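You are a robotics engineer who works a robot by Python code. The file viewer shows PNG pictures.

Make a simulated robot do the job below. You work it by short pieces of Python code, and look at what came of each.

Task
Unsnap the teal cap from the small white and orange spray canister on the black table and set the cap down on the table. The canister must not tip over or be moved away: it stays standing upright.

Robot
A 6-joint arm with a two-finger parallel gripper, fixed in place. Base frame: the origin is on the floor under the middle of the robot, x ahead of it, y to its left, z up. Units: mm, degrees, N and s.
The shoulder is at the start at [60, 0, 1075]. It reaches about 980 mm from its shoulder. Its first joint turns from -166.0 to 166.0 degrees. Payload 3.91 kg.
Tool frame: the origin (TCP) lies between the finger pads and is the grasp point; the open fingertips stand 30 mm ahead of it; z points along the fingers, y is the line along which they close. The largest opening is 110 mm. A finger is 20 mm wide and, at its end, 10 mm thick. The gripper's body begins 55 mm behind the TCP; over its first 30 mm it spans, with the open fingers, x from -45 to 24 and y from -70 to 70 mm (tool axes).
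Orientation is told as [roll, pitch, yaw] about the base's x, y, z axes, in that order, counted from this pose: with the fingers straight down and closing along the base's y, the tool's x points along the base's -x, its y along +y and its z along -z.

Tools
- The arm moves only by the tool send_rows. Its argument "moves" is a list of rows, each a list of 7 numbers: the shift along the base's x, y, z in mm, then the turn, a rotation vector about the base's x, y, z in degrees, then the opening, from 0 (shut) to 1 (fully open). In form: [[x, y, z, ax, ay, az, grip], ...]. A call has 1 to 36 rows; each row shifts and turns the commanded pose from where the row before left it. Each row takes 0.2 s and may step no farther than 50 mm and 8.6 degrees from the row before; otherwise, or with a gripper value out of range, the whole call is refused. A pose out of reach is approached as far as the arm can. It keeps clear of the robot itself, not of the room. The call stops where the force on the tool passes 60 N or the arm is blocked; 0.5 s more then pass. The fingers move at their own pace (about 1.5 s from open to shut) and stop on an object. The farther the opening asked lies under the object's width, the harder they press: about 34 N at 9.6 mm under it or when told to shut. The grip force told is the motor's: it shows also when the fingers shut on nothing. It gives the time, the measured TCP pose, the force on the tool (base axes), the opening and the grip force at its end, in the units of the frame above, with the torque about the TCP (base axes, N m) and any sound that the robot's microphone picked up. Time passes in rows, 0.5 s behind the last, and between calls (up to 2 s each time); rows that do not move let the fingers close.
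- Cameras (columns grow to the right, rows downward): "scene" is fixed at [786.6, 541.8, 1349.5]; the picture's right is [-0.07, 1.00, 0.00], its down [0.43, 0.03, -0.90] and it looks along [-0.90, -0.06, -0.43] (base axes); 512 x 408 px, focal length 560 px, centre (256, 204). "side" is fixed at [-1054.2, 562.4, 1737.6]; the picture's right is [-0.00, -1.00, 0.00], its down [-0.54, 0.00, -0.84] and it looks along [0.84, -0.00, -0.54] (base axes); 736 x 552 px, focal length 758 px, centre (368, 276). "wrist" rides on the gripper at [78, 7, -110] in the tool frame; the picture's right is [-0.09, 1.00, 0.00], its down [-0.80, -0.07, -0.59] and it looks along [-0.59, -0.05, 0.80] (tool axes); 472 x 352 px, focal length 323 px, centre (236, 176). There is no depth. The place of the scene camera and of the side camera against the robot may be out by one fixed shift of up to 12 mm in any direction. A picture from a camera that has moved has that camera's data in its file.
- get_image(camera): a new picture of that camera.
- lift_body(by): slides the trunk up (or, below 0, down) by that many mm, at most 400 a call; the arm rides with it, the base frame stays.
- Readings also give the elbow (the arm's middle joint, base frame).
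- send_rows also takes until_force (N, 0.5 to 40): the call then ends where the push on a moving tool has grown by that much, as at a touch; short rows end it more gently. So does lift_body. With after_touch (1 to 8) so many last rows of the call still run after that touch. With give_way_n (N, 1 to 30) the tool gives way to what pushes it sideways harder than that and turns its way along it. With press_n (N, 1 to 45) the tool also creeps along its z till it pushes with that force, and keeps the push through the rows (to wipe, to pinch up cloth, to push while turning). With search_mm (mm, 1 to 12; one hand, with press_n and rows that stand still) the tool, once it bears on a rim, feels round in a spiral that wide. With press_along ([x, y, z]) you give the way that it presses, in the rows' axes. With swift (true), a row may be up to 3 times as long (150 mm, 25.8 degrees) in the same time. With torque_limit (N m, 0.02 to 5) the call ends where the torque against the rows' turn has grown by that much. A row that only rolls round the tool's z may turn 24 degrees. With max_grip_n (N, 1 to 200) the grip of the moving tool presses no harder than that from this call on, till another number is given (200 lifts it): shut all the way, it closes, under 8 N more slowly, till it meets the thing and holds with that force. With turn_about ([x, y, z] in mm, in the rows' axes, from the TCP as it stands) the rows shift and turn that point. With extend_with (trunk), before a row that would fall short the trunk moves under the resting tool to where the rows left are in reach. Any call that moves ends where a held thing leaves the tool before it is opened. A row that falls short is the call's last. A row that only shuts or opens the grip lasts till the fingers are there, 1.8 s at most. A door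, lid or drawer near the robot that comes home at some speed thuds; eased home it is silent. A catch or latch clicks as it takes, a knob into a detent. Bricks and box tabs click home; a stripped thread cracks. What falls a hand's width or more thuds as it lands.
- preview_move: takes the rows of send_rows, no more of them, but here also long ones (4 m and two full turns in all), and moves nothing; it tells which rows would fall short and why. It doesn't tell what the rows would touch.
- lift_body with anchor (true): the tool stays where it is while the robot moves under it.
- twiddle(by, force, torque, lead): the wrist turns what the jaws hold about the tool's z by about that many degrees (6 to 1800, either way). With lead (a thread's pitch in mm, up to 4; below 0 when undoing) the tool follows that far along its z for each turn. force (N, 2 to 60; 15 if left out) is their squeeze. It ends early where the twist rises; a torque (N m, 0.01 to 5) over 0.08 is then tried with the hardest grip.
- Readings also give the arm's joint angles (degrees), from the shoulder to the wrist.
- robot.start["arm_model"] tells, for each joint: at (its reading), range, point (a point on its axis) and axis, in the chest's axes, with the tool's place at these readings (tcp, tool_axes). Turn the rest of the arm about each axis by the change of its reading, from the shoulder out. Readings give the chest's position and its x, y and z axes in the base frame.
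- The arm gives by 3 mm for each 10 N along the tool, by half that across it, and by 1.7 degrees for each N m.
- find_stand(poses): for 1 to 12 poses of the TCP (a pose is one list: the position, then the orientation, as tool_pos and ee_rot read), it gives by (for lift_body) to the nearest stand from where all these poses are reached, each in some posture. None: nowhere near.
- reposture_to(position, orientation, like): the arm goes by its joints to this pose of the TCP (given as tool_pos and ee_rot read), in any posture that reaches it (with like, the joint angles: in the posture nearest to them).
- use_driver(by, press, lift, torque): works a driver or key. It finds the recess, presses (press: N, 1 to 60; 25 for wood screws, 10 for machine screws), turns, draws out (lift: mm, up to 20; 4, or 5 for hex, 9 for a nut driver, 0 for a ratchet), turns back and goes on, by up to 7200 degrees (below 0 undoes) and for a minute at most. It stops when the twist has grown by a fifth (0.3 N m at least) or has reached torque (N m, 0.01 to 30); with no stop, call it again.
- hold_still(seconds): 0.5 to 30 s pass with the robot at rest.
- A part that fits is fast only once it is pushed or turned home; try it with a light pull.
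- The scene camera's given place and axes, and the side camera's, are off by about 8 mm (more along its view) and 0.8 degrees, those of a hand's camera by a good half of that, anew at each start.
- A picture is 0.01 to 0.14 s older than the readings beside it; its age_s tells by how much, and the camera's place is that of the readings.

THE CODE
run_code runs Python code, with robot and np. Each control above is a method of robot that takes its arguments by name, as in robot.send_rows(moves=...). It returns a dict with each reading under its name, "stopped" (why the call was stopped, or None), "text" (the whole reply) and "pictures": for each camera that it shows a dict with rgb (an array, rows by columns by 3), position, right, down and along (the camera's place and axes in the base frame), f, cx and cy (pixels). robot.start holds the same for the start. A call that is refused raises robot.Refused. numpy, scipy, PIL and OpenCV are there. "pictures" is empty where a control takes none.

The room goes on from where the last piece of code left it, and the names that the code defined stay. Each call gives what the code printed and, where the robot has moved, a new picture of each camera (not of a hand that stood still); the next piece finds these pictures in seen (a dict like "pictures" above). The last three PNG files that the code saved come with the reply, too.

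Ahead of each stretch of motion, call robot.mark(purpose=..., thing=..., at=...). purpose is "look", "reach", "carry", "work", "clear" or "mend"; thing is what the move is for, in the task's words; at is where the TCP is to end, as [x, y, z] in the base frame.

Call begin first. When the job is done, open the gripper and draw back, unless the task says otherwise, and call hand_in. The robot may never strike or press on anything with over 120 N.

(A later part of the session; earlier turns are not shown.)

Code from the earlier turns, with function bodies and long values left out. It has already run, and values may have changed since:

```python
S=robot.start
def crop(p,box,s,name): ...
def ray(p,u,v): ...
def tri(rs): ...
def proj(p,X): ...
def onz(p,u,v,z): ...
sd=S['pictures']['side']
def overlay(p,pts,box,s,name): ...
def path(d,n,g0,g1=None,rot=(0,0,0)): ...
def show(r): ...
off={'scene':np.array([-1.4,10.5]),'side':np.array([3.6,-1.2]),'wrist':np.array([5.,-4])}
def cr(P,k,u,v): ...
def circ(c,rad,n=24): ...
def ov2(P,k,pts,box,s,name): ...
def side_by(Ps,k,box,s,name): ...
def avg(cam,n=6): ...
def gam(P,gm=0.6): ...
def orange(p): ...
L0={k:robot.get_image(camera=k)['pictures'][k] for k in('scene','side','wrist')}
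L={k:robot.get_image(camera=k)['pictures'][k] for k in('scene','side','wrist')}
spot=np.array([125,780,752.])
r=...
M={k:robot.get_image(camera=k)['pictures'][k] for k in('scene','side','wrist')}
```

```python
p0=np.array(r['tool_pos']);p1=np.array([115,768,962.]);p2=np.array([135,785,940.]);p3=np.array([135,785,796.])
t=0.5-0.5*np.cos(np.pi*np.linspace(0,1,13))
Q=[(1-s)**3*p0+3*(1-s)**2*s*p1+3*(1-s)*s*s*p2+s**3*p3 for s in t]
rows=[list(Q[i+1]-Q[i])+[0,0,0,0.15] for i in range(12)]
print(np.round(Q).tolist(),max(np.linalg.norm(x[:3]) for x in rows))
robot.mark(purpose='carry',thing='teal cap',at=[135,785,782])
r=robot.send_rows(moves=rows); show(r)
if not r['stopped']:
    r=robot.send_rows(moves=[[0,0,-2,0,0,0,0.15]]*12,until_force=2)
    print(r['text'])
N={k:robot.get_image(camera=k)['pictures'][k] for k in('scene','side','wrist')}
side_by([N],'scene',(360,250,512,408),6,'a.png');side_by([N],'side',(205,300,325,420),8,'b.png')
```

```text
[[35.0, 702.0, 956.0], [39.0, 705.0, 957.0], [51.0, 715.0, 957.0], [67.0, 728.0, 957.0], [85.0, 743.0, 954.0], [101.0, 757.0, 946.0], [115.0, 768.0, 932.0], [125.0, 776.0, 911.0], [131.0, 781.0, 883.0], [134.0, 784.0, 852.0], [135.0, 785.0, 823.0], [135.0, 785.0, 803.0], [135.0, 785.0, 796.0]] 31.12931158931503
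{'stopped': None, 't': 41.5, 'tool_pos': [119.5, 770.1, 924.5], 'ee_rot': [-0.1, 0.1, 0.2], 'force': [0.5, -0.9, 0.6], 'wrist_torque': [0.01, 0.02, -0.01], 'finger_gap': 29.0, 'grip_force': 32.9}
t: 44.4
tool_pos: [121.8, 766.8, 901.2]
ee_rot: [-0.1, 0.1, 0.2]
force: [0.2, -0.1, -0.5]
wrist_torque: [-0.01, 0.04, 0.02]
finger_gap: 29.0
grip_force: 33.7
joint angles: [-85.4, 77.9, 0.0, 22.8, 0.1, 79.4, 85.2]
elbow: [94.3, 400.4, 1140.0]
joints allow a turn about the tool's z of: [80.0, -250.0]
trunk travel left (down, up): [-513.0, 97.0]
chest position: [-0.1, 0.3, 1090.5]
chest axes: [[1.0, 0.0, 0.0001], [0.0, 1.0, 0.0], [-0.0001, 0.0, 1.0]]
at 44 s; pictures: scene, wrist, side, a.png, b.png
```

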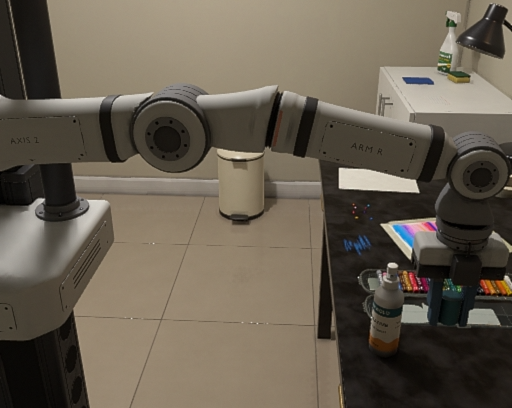

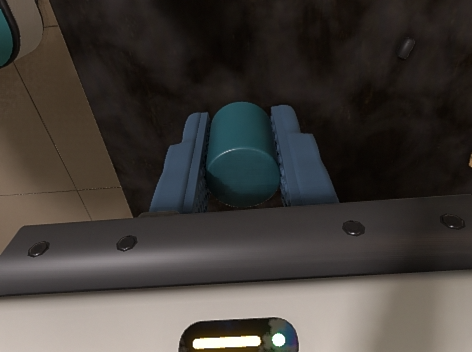

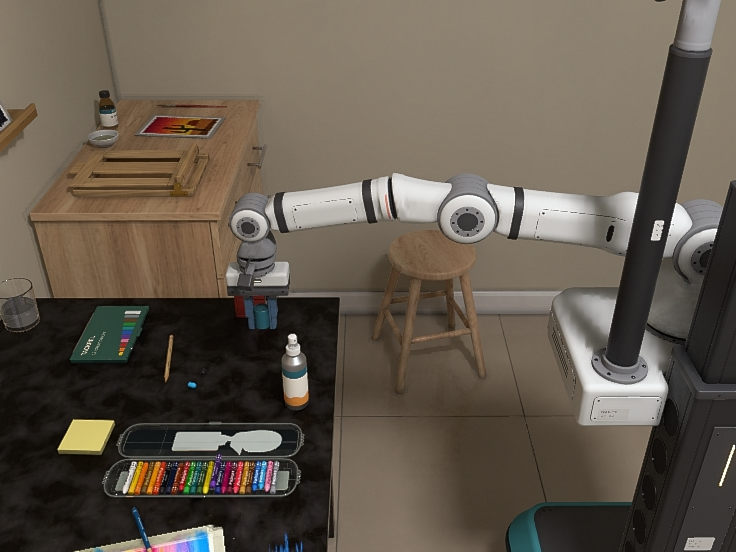

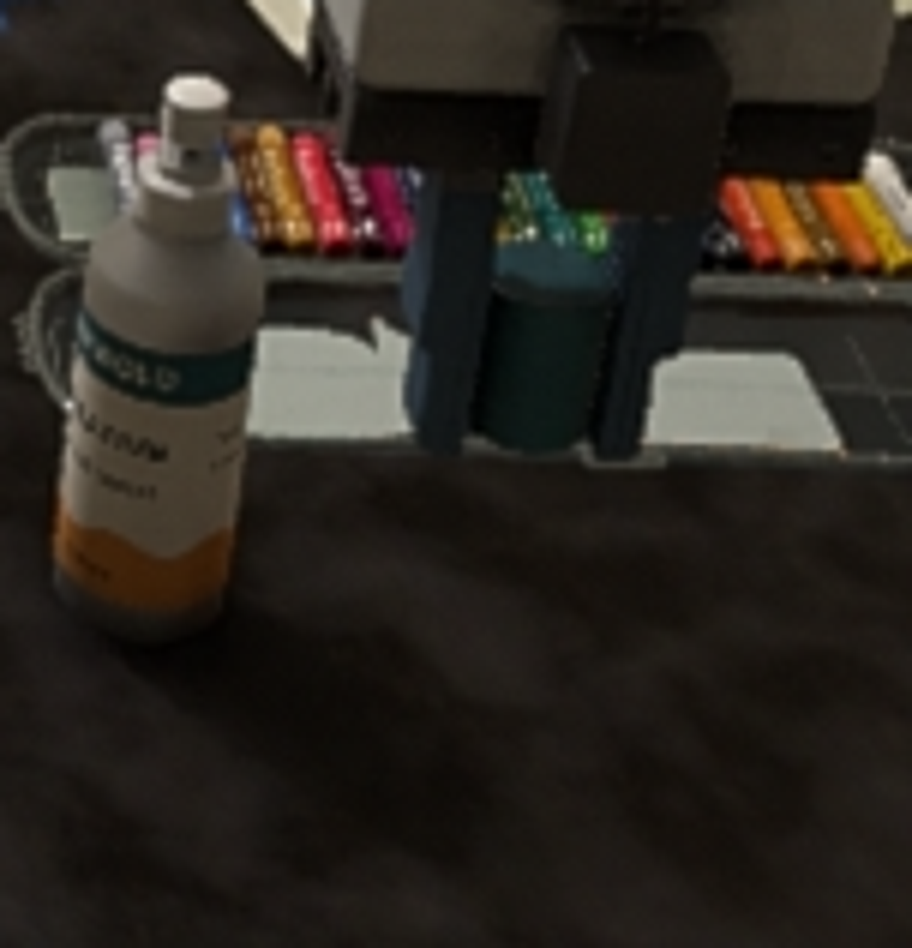

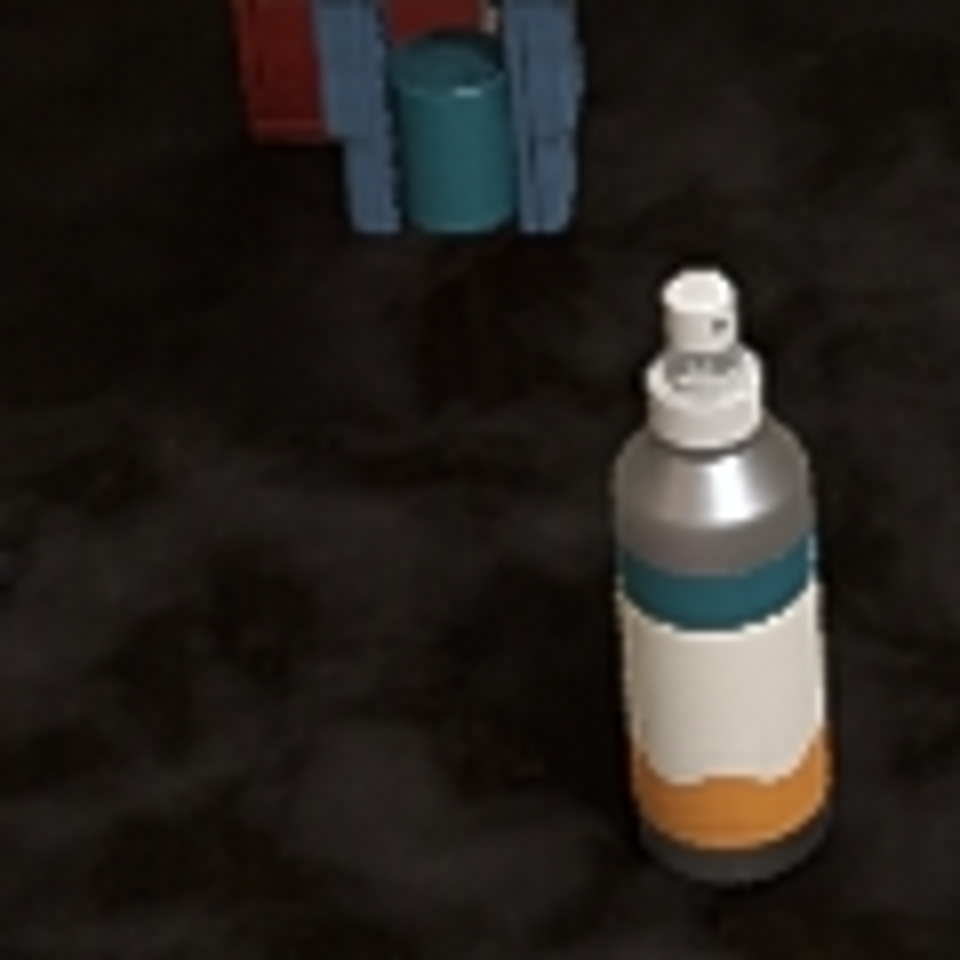

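```python
p0=np.array(r['tool_pos'])
for sp in ([180,705],[170,720],[135,770]):
    d=np.array(sp+[778.])-p0
    print(sp,robot.preview_move(moves=[[d[0],d[1],-30,0,0,0,0.15],[0,0,d[2]+30,0,0,0,0.15]])['text'])
    print(robot.find_stand(poses=[sp+[778,0,0,0]])['text'])
```

```text
[180, 705] every row is in reach
by: -100.0
[170, 720] every row is in reach
by: -100.0
[135, 770] would fall short: row 2 (row 2: the arm is stretched; short by 48.0 mm and 0.0 degrees; the last pose is in reach with the trunk moved by -100.0 mm; with extend_with the robot looks for a place from which the rows are in reach)
by: None
at 44 s; pictures: scene, wrist, side
```

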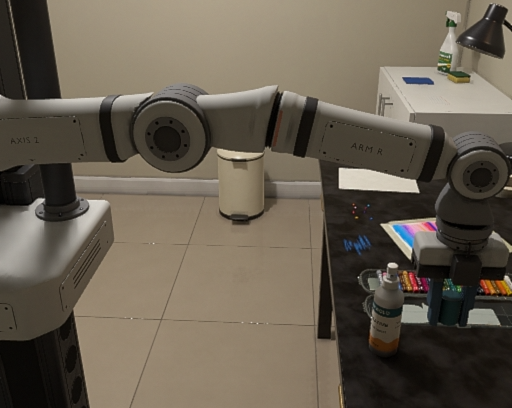

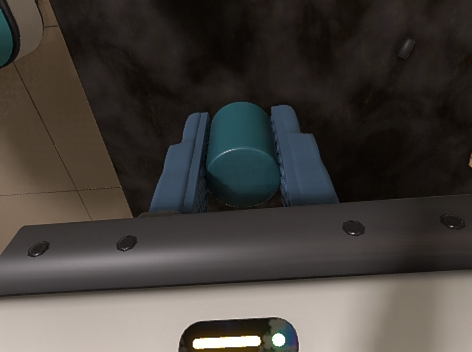

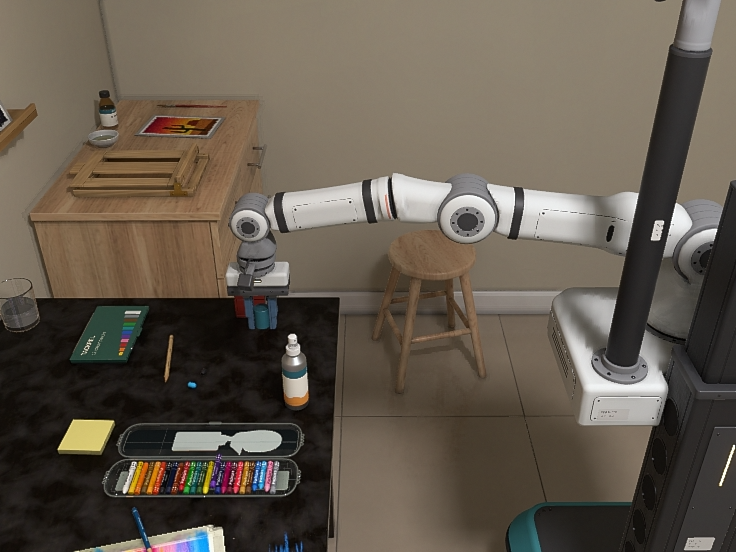

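```python
p1=np.array([165,720,895.]);p2=np.array([180,705,870.]);p3=np.array([180,705,796.])
t=0.5-0.5*np.cos(np.pi*np.linspace(0,1,10))
Q=[(1-s)**3*p0+3*(1-s)**2*s*p1+3*(1-s)*s*s*p2+s**3*p3 for s in t]
rows=[list(Q[i+1]-Q[i])+[0,0,0,0.15] for i in range(9)]
pv=robot.preview_move(moves=rows+[[0,0,-2,0,0,0,0.15]]*11)['text'];print(pv)
if 'every row' in pv:
    robot.mark(purpose='carry',thing='teal cap',at=[180,705,782])
    r=robot.send_rows(moves=rows); print(r['text'])
    if not r['stopped'] and r['tool_pos'][2]<803:
        r=robot.send_rows(moves=[[0,0,-2,0,0,0,0.15]]*11,until_force=2)
        print(r['text'])
N={k:robot.get_image(camera=k)['pictures'][k] for k in('scene','side','wrist')}
side_by([N],'scene',(340,250,492,408),6,'a.png');side_by([N],'side',(235,300,355,420),8,'b.png')
```

```text
every row is in reach
t: 46.5
tool_pos: [178.9, 708.2, 794.3]
ee_rot: [-0.1, 0.1, 0.2]
force: [0.3, -0.1, -0.6]
wrist_torque: [-0.02, -0.01, 0.01]
finger_gap: 29.0
grip_force: 33.6
joint angles: [-80.4, 71.5, 0.0, 53.2, 0.1, 55.5, 80.2]
elbow: [125.9, 389.4, 1180.6]
joints allow a turn about the tool's z of: [90.0, -250.0]
trunk travel left (down, up): [-508.0, 102.0]
chest position: [0.3, 0.3, 1088.4]
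chest axes: [[1.0, 0.0, 0.0], [0.0, 1.0, -0.0002], [0.0, 0.0002, 1.0]]
t: 49.0
tool_pos: [178.7, 707.1, 780.9]
ee_rot: [-0.1, 0.1, 0.2]
force: [-0.9, -0.4, -1.1]
wrist_torque: [0.03, 0.01, -0.01]
finger_gap: 29.0
grip_force: 33.5
joint angles: [-80.4, 73.1, 0.0, 52.3, 0.1, 54.7, 80.2]
elbow: [125.9, 388.6, 1167.5]
joints allow a turn about the tool's z of: [90.0, -250.0]
trunk travel left (down, up): [-513.0, 97.0]
chest position: [0.3, 0.1, 1088.3]
chest axes: [[1.0, 0.0, 0.0], [0.0, 1.0, 0.0], [0.0, 0.0, 1.0]]
stopped in row 10: the force on the tool changed by as much as was asked; the commanded pose now lies on the row's line, as far along as the tool got
at 49 s; pictures: scene, wrist, side, a.png, b.png
```

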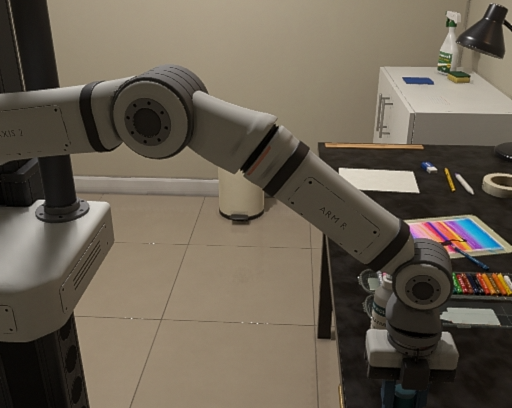

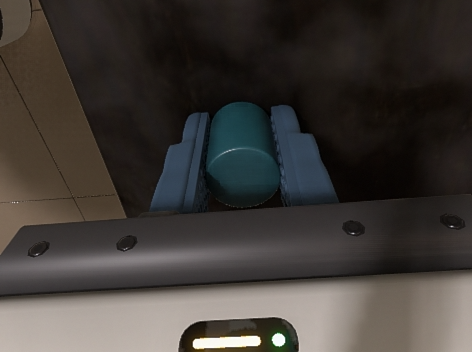

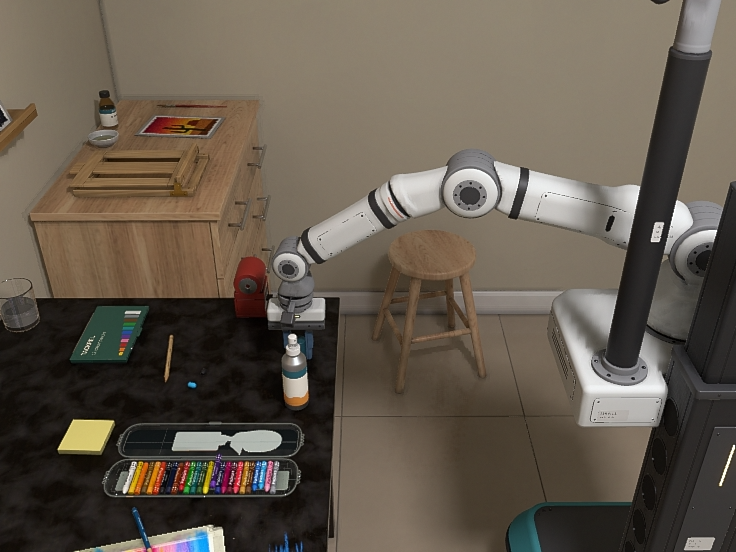

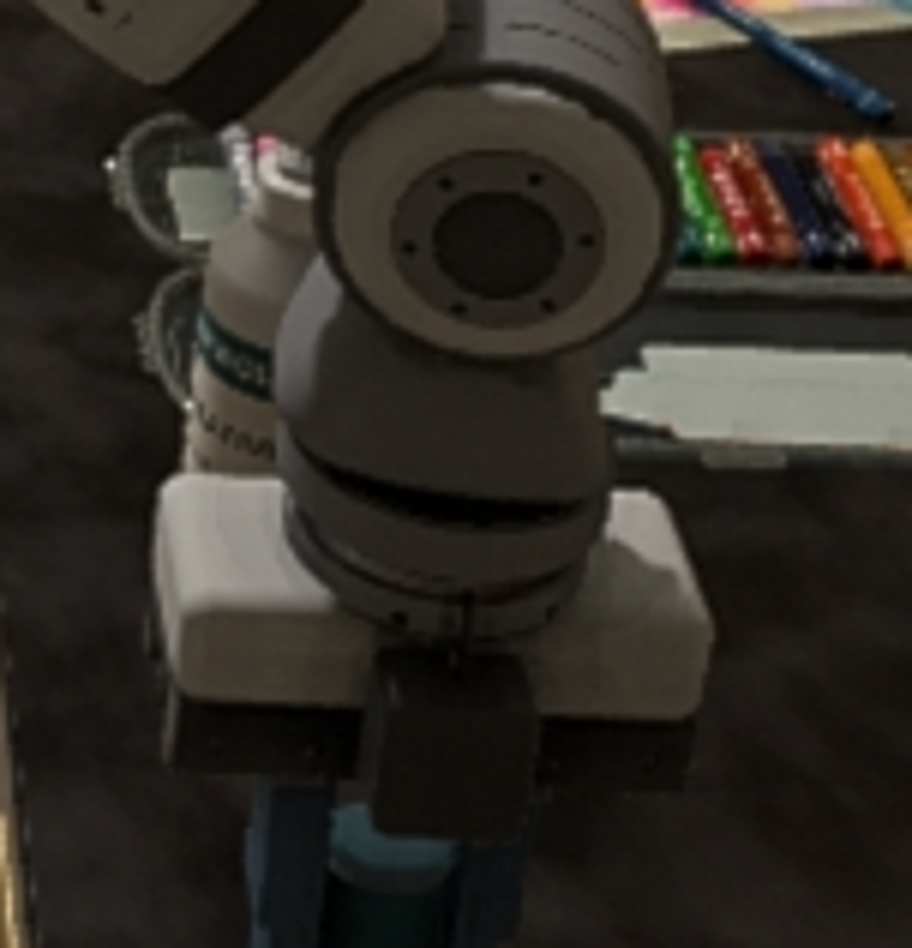

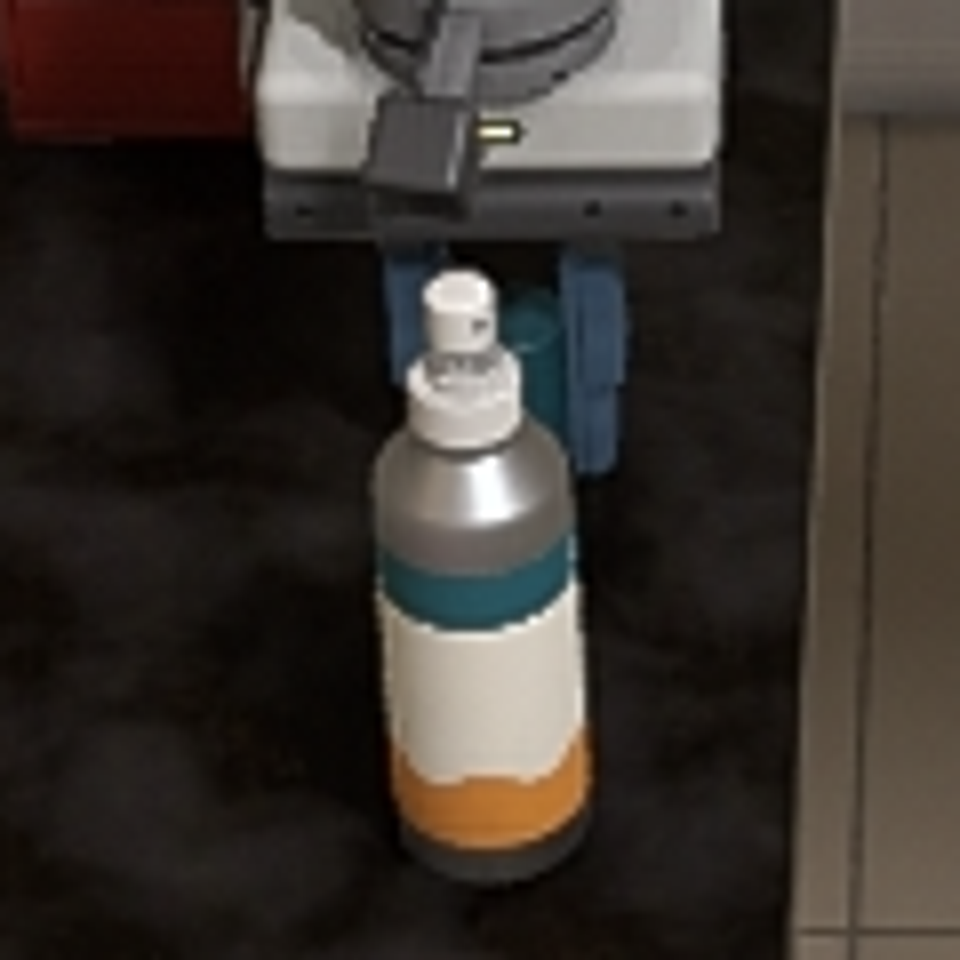

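```python
robot.mark(purpose='clear',thing='teal cap',at=[180,700,950])
up=path([0,-5,170],9,0.5,1.0)
rows=[[0,0,0,0,0,0,0.295],[0,0,0,0,0,0,0.295],[0,0,1,0,0,0,0.42]]+up
pv=robot.preview_move(moves=rows)['text'];print(pv)
r=robot.send_rows(moves=rows);print(r['text'])
Z={k:robot.get_image(camera=k)['pictures'][k] for k in('scene','side','wrist')}
side_by([S['pictures'],Z],'scene',(340,230,450,408),5,'a.png');side_by([S['pictures'],Z],'side',(220,250,350,500),4,'b.png');side_by([Z],'wrist',(120,0,360,180),4,'c.png')
```

```text
every row is in reach
t: 51.8
tool_pos: [179.5, 703.4, 950.3]
ee_rot: [0.1, 0.0, 0.2]
force: [0.0, 0.3, 0.2]
wrist_torque: [-0.02, 0.0, -0.04]
finger_gap: 109.6
grip_force: 0.0
joint angles: [-80.4, 57.8, 0.0, 55.9, 0.0, 66.2, 80.1]
elbow: [119.0, 351.4, 1267.5]
joints allow a turn about the tool's z of: [90.0, -250.0]
trunk travel left (down, up): [-513.0, 97.0]
chest position: [0.3, 0.1, 1088.3]
chest axes: [[1.0, 0.0, 0.0], [0.0, 1.0, -0.0001], [0.0, 0.0001, 1.0]]
at 52 s; pictures: scene, wrist, side, a.png, b.png, c.png
```

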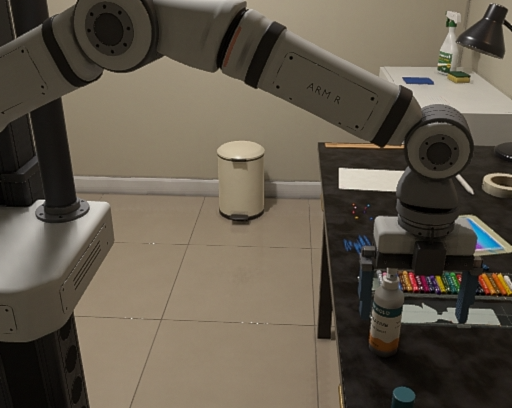

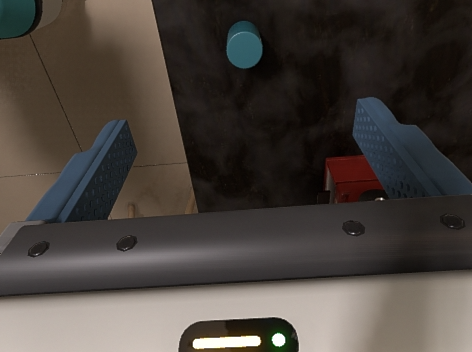

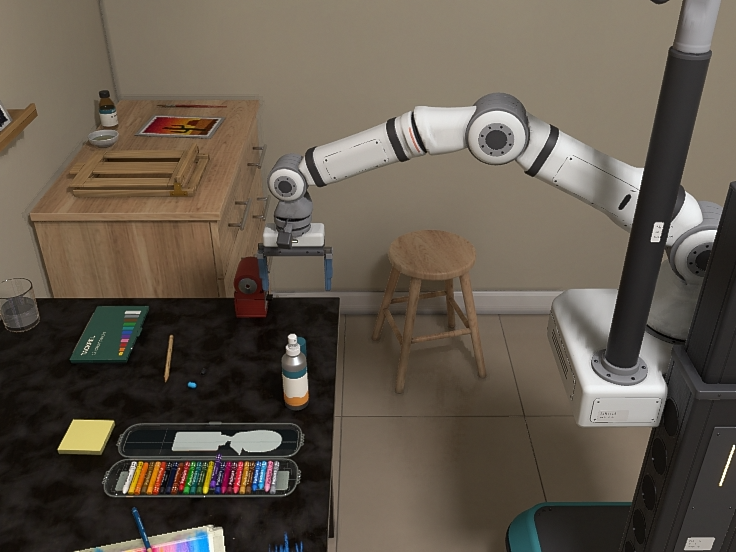

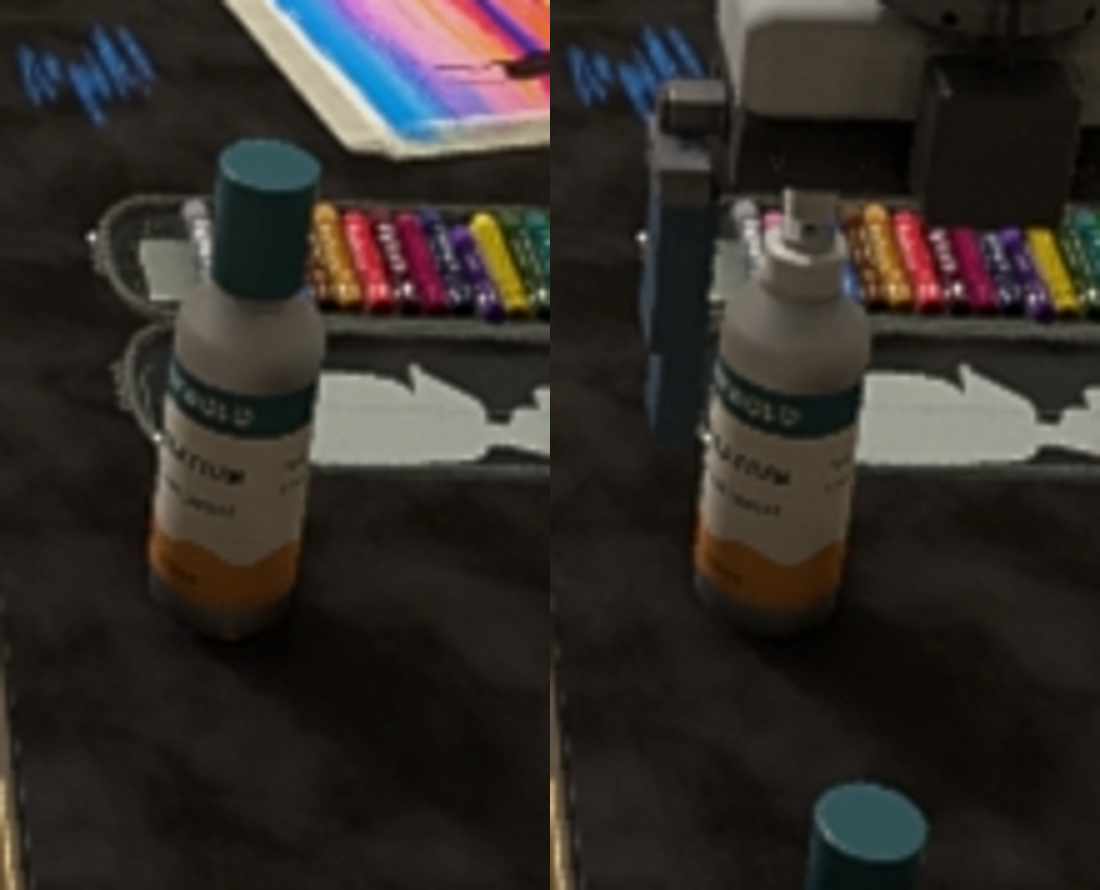

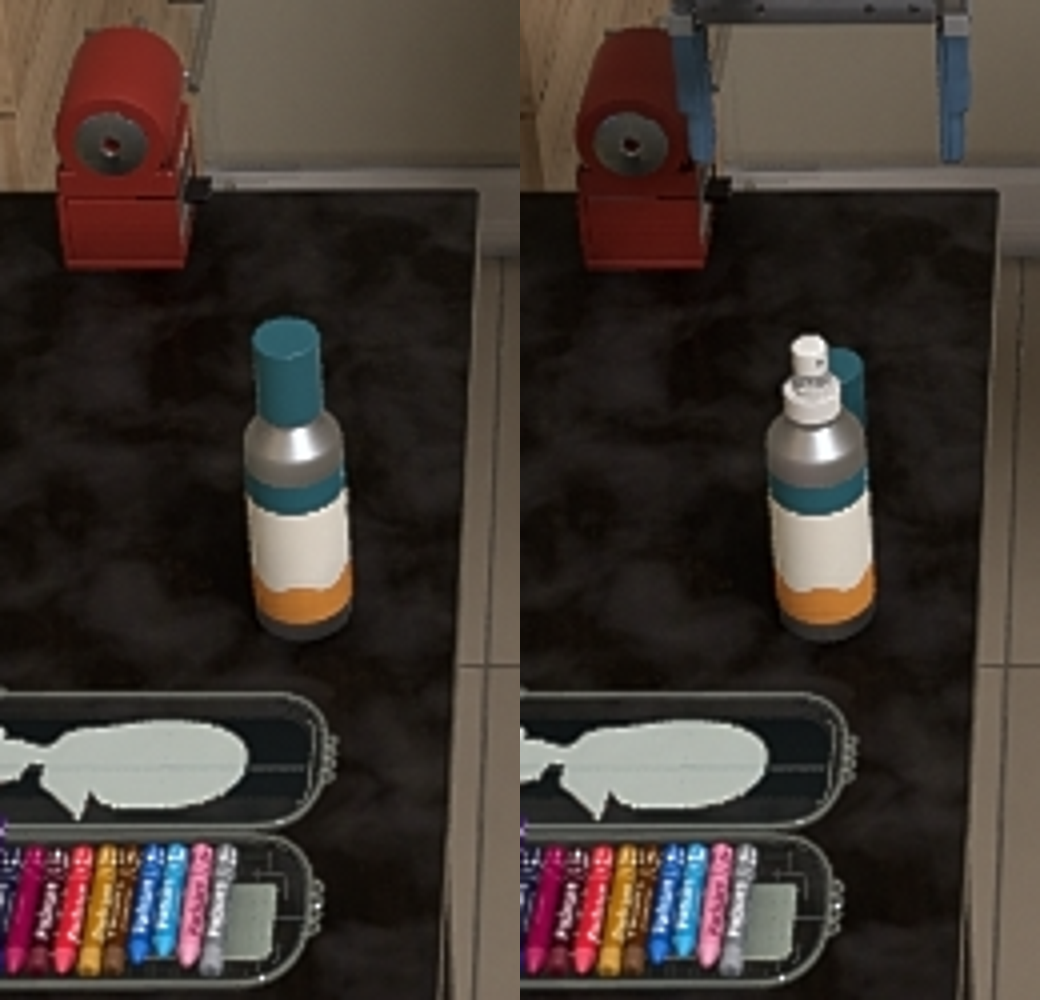

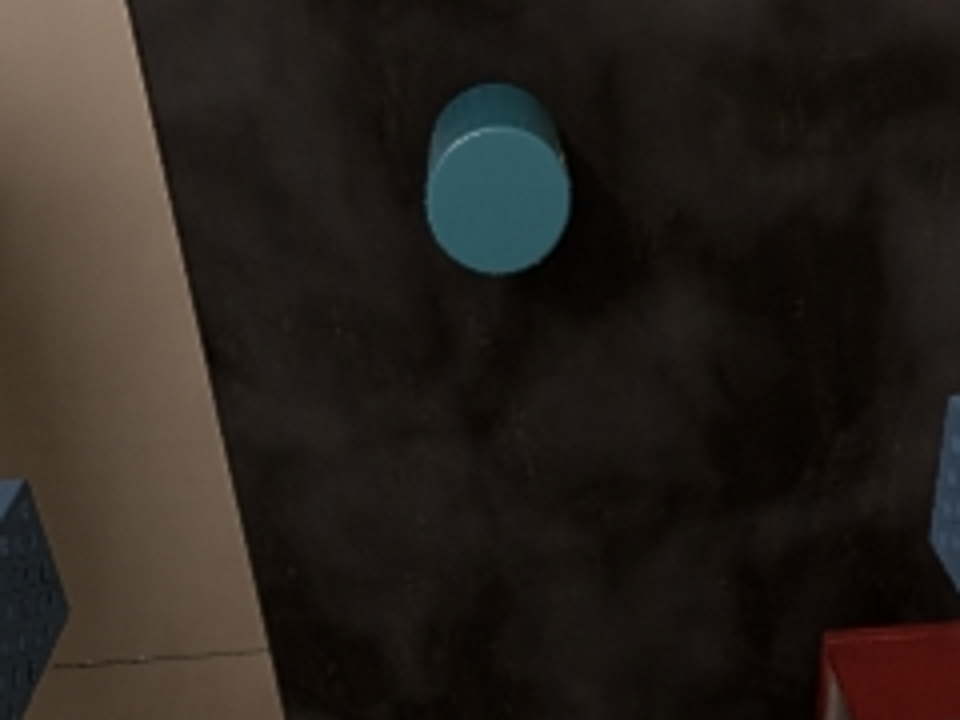

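Request:
hand_in()

```text
Handed in.
```

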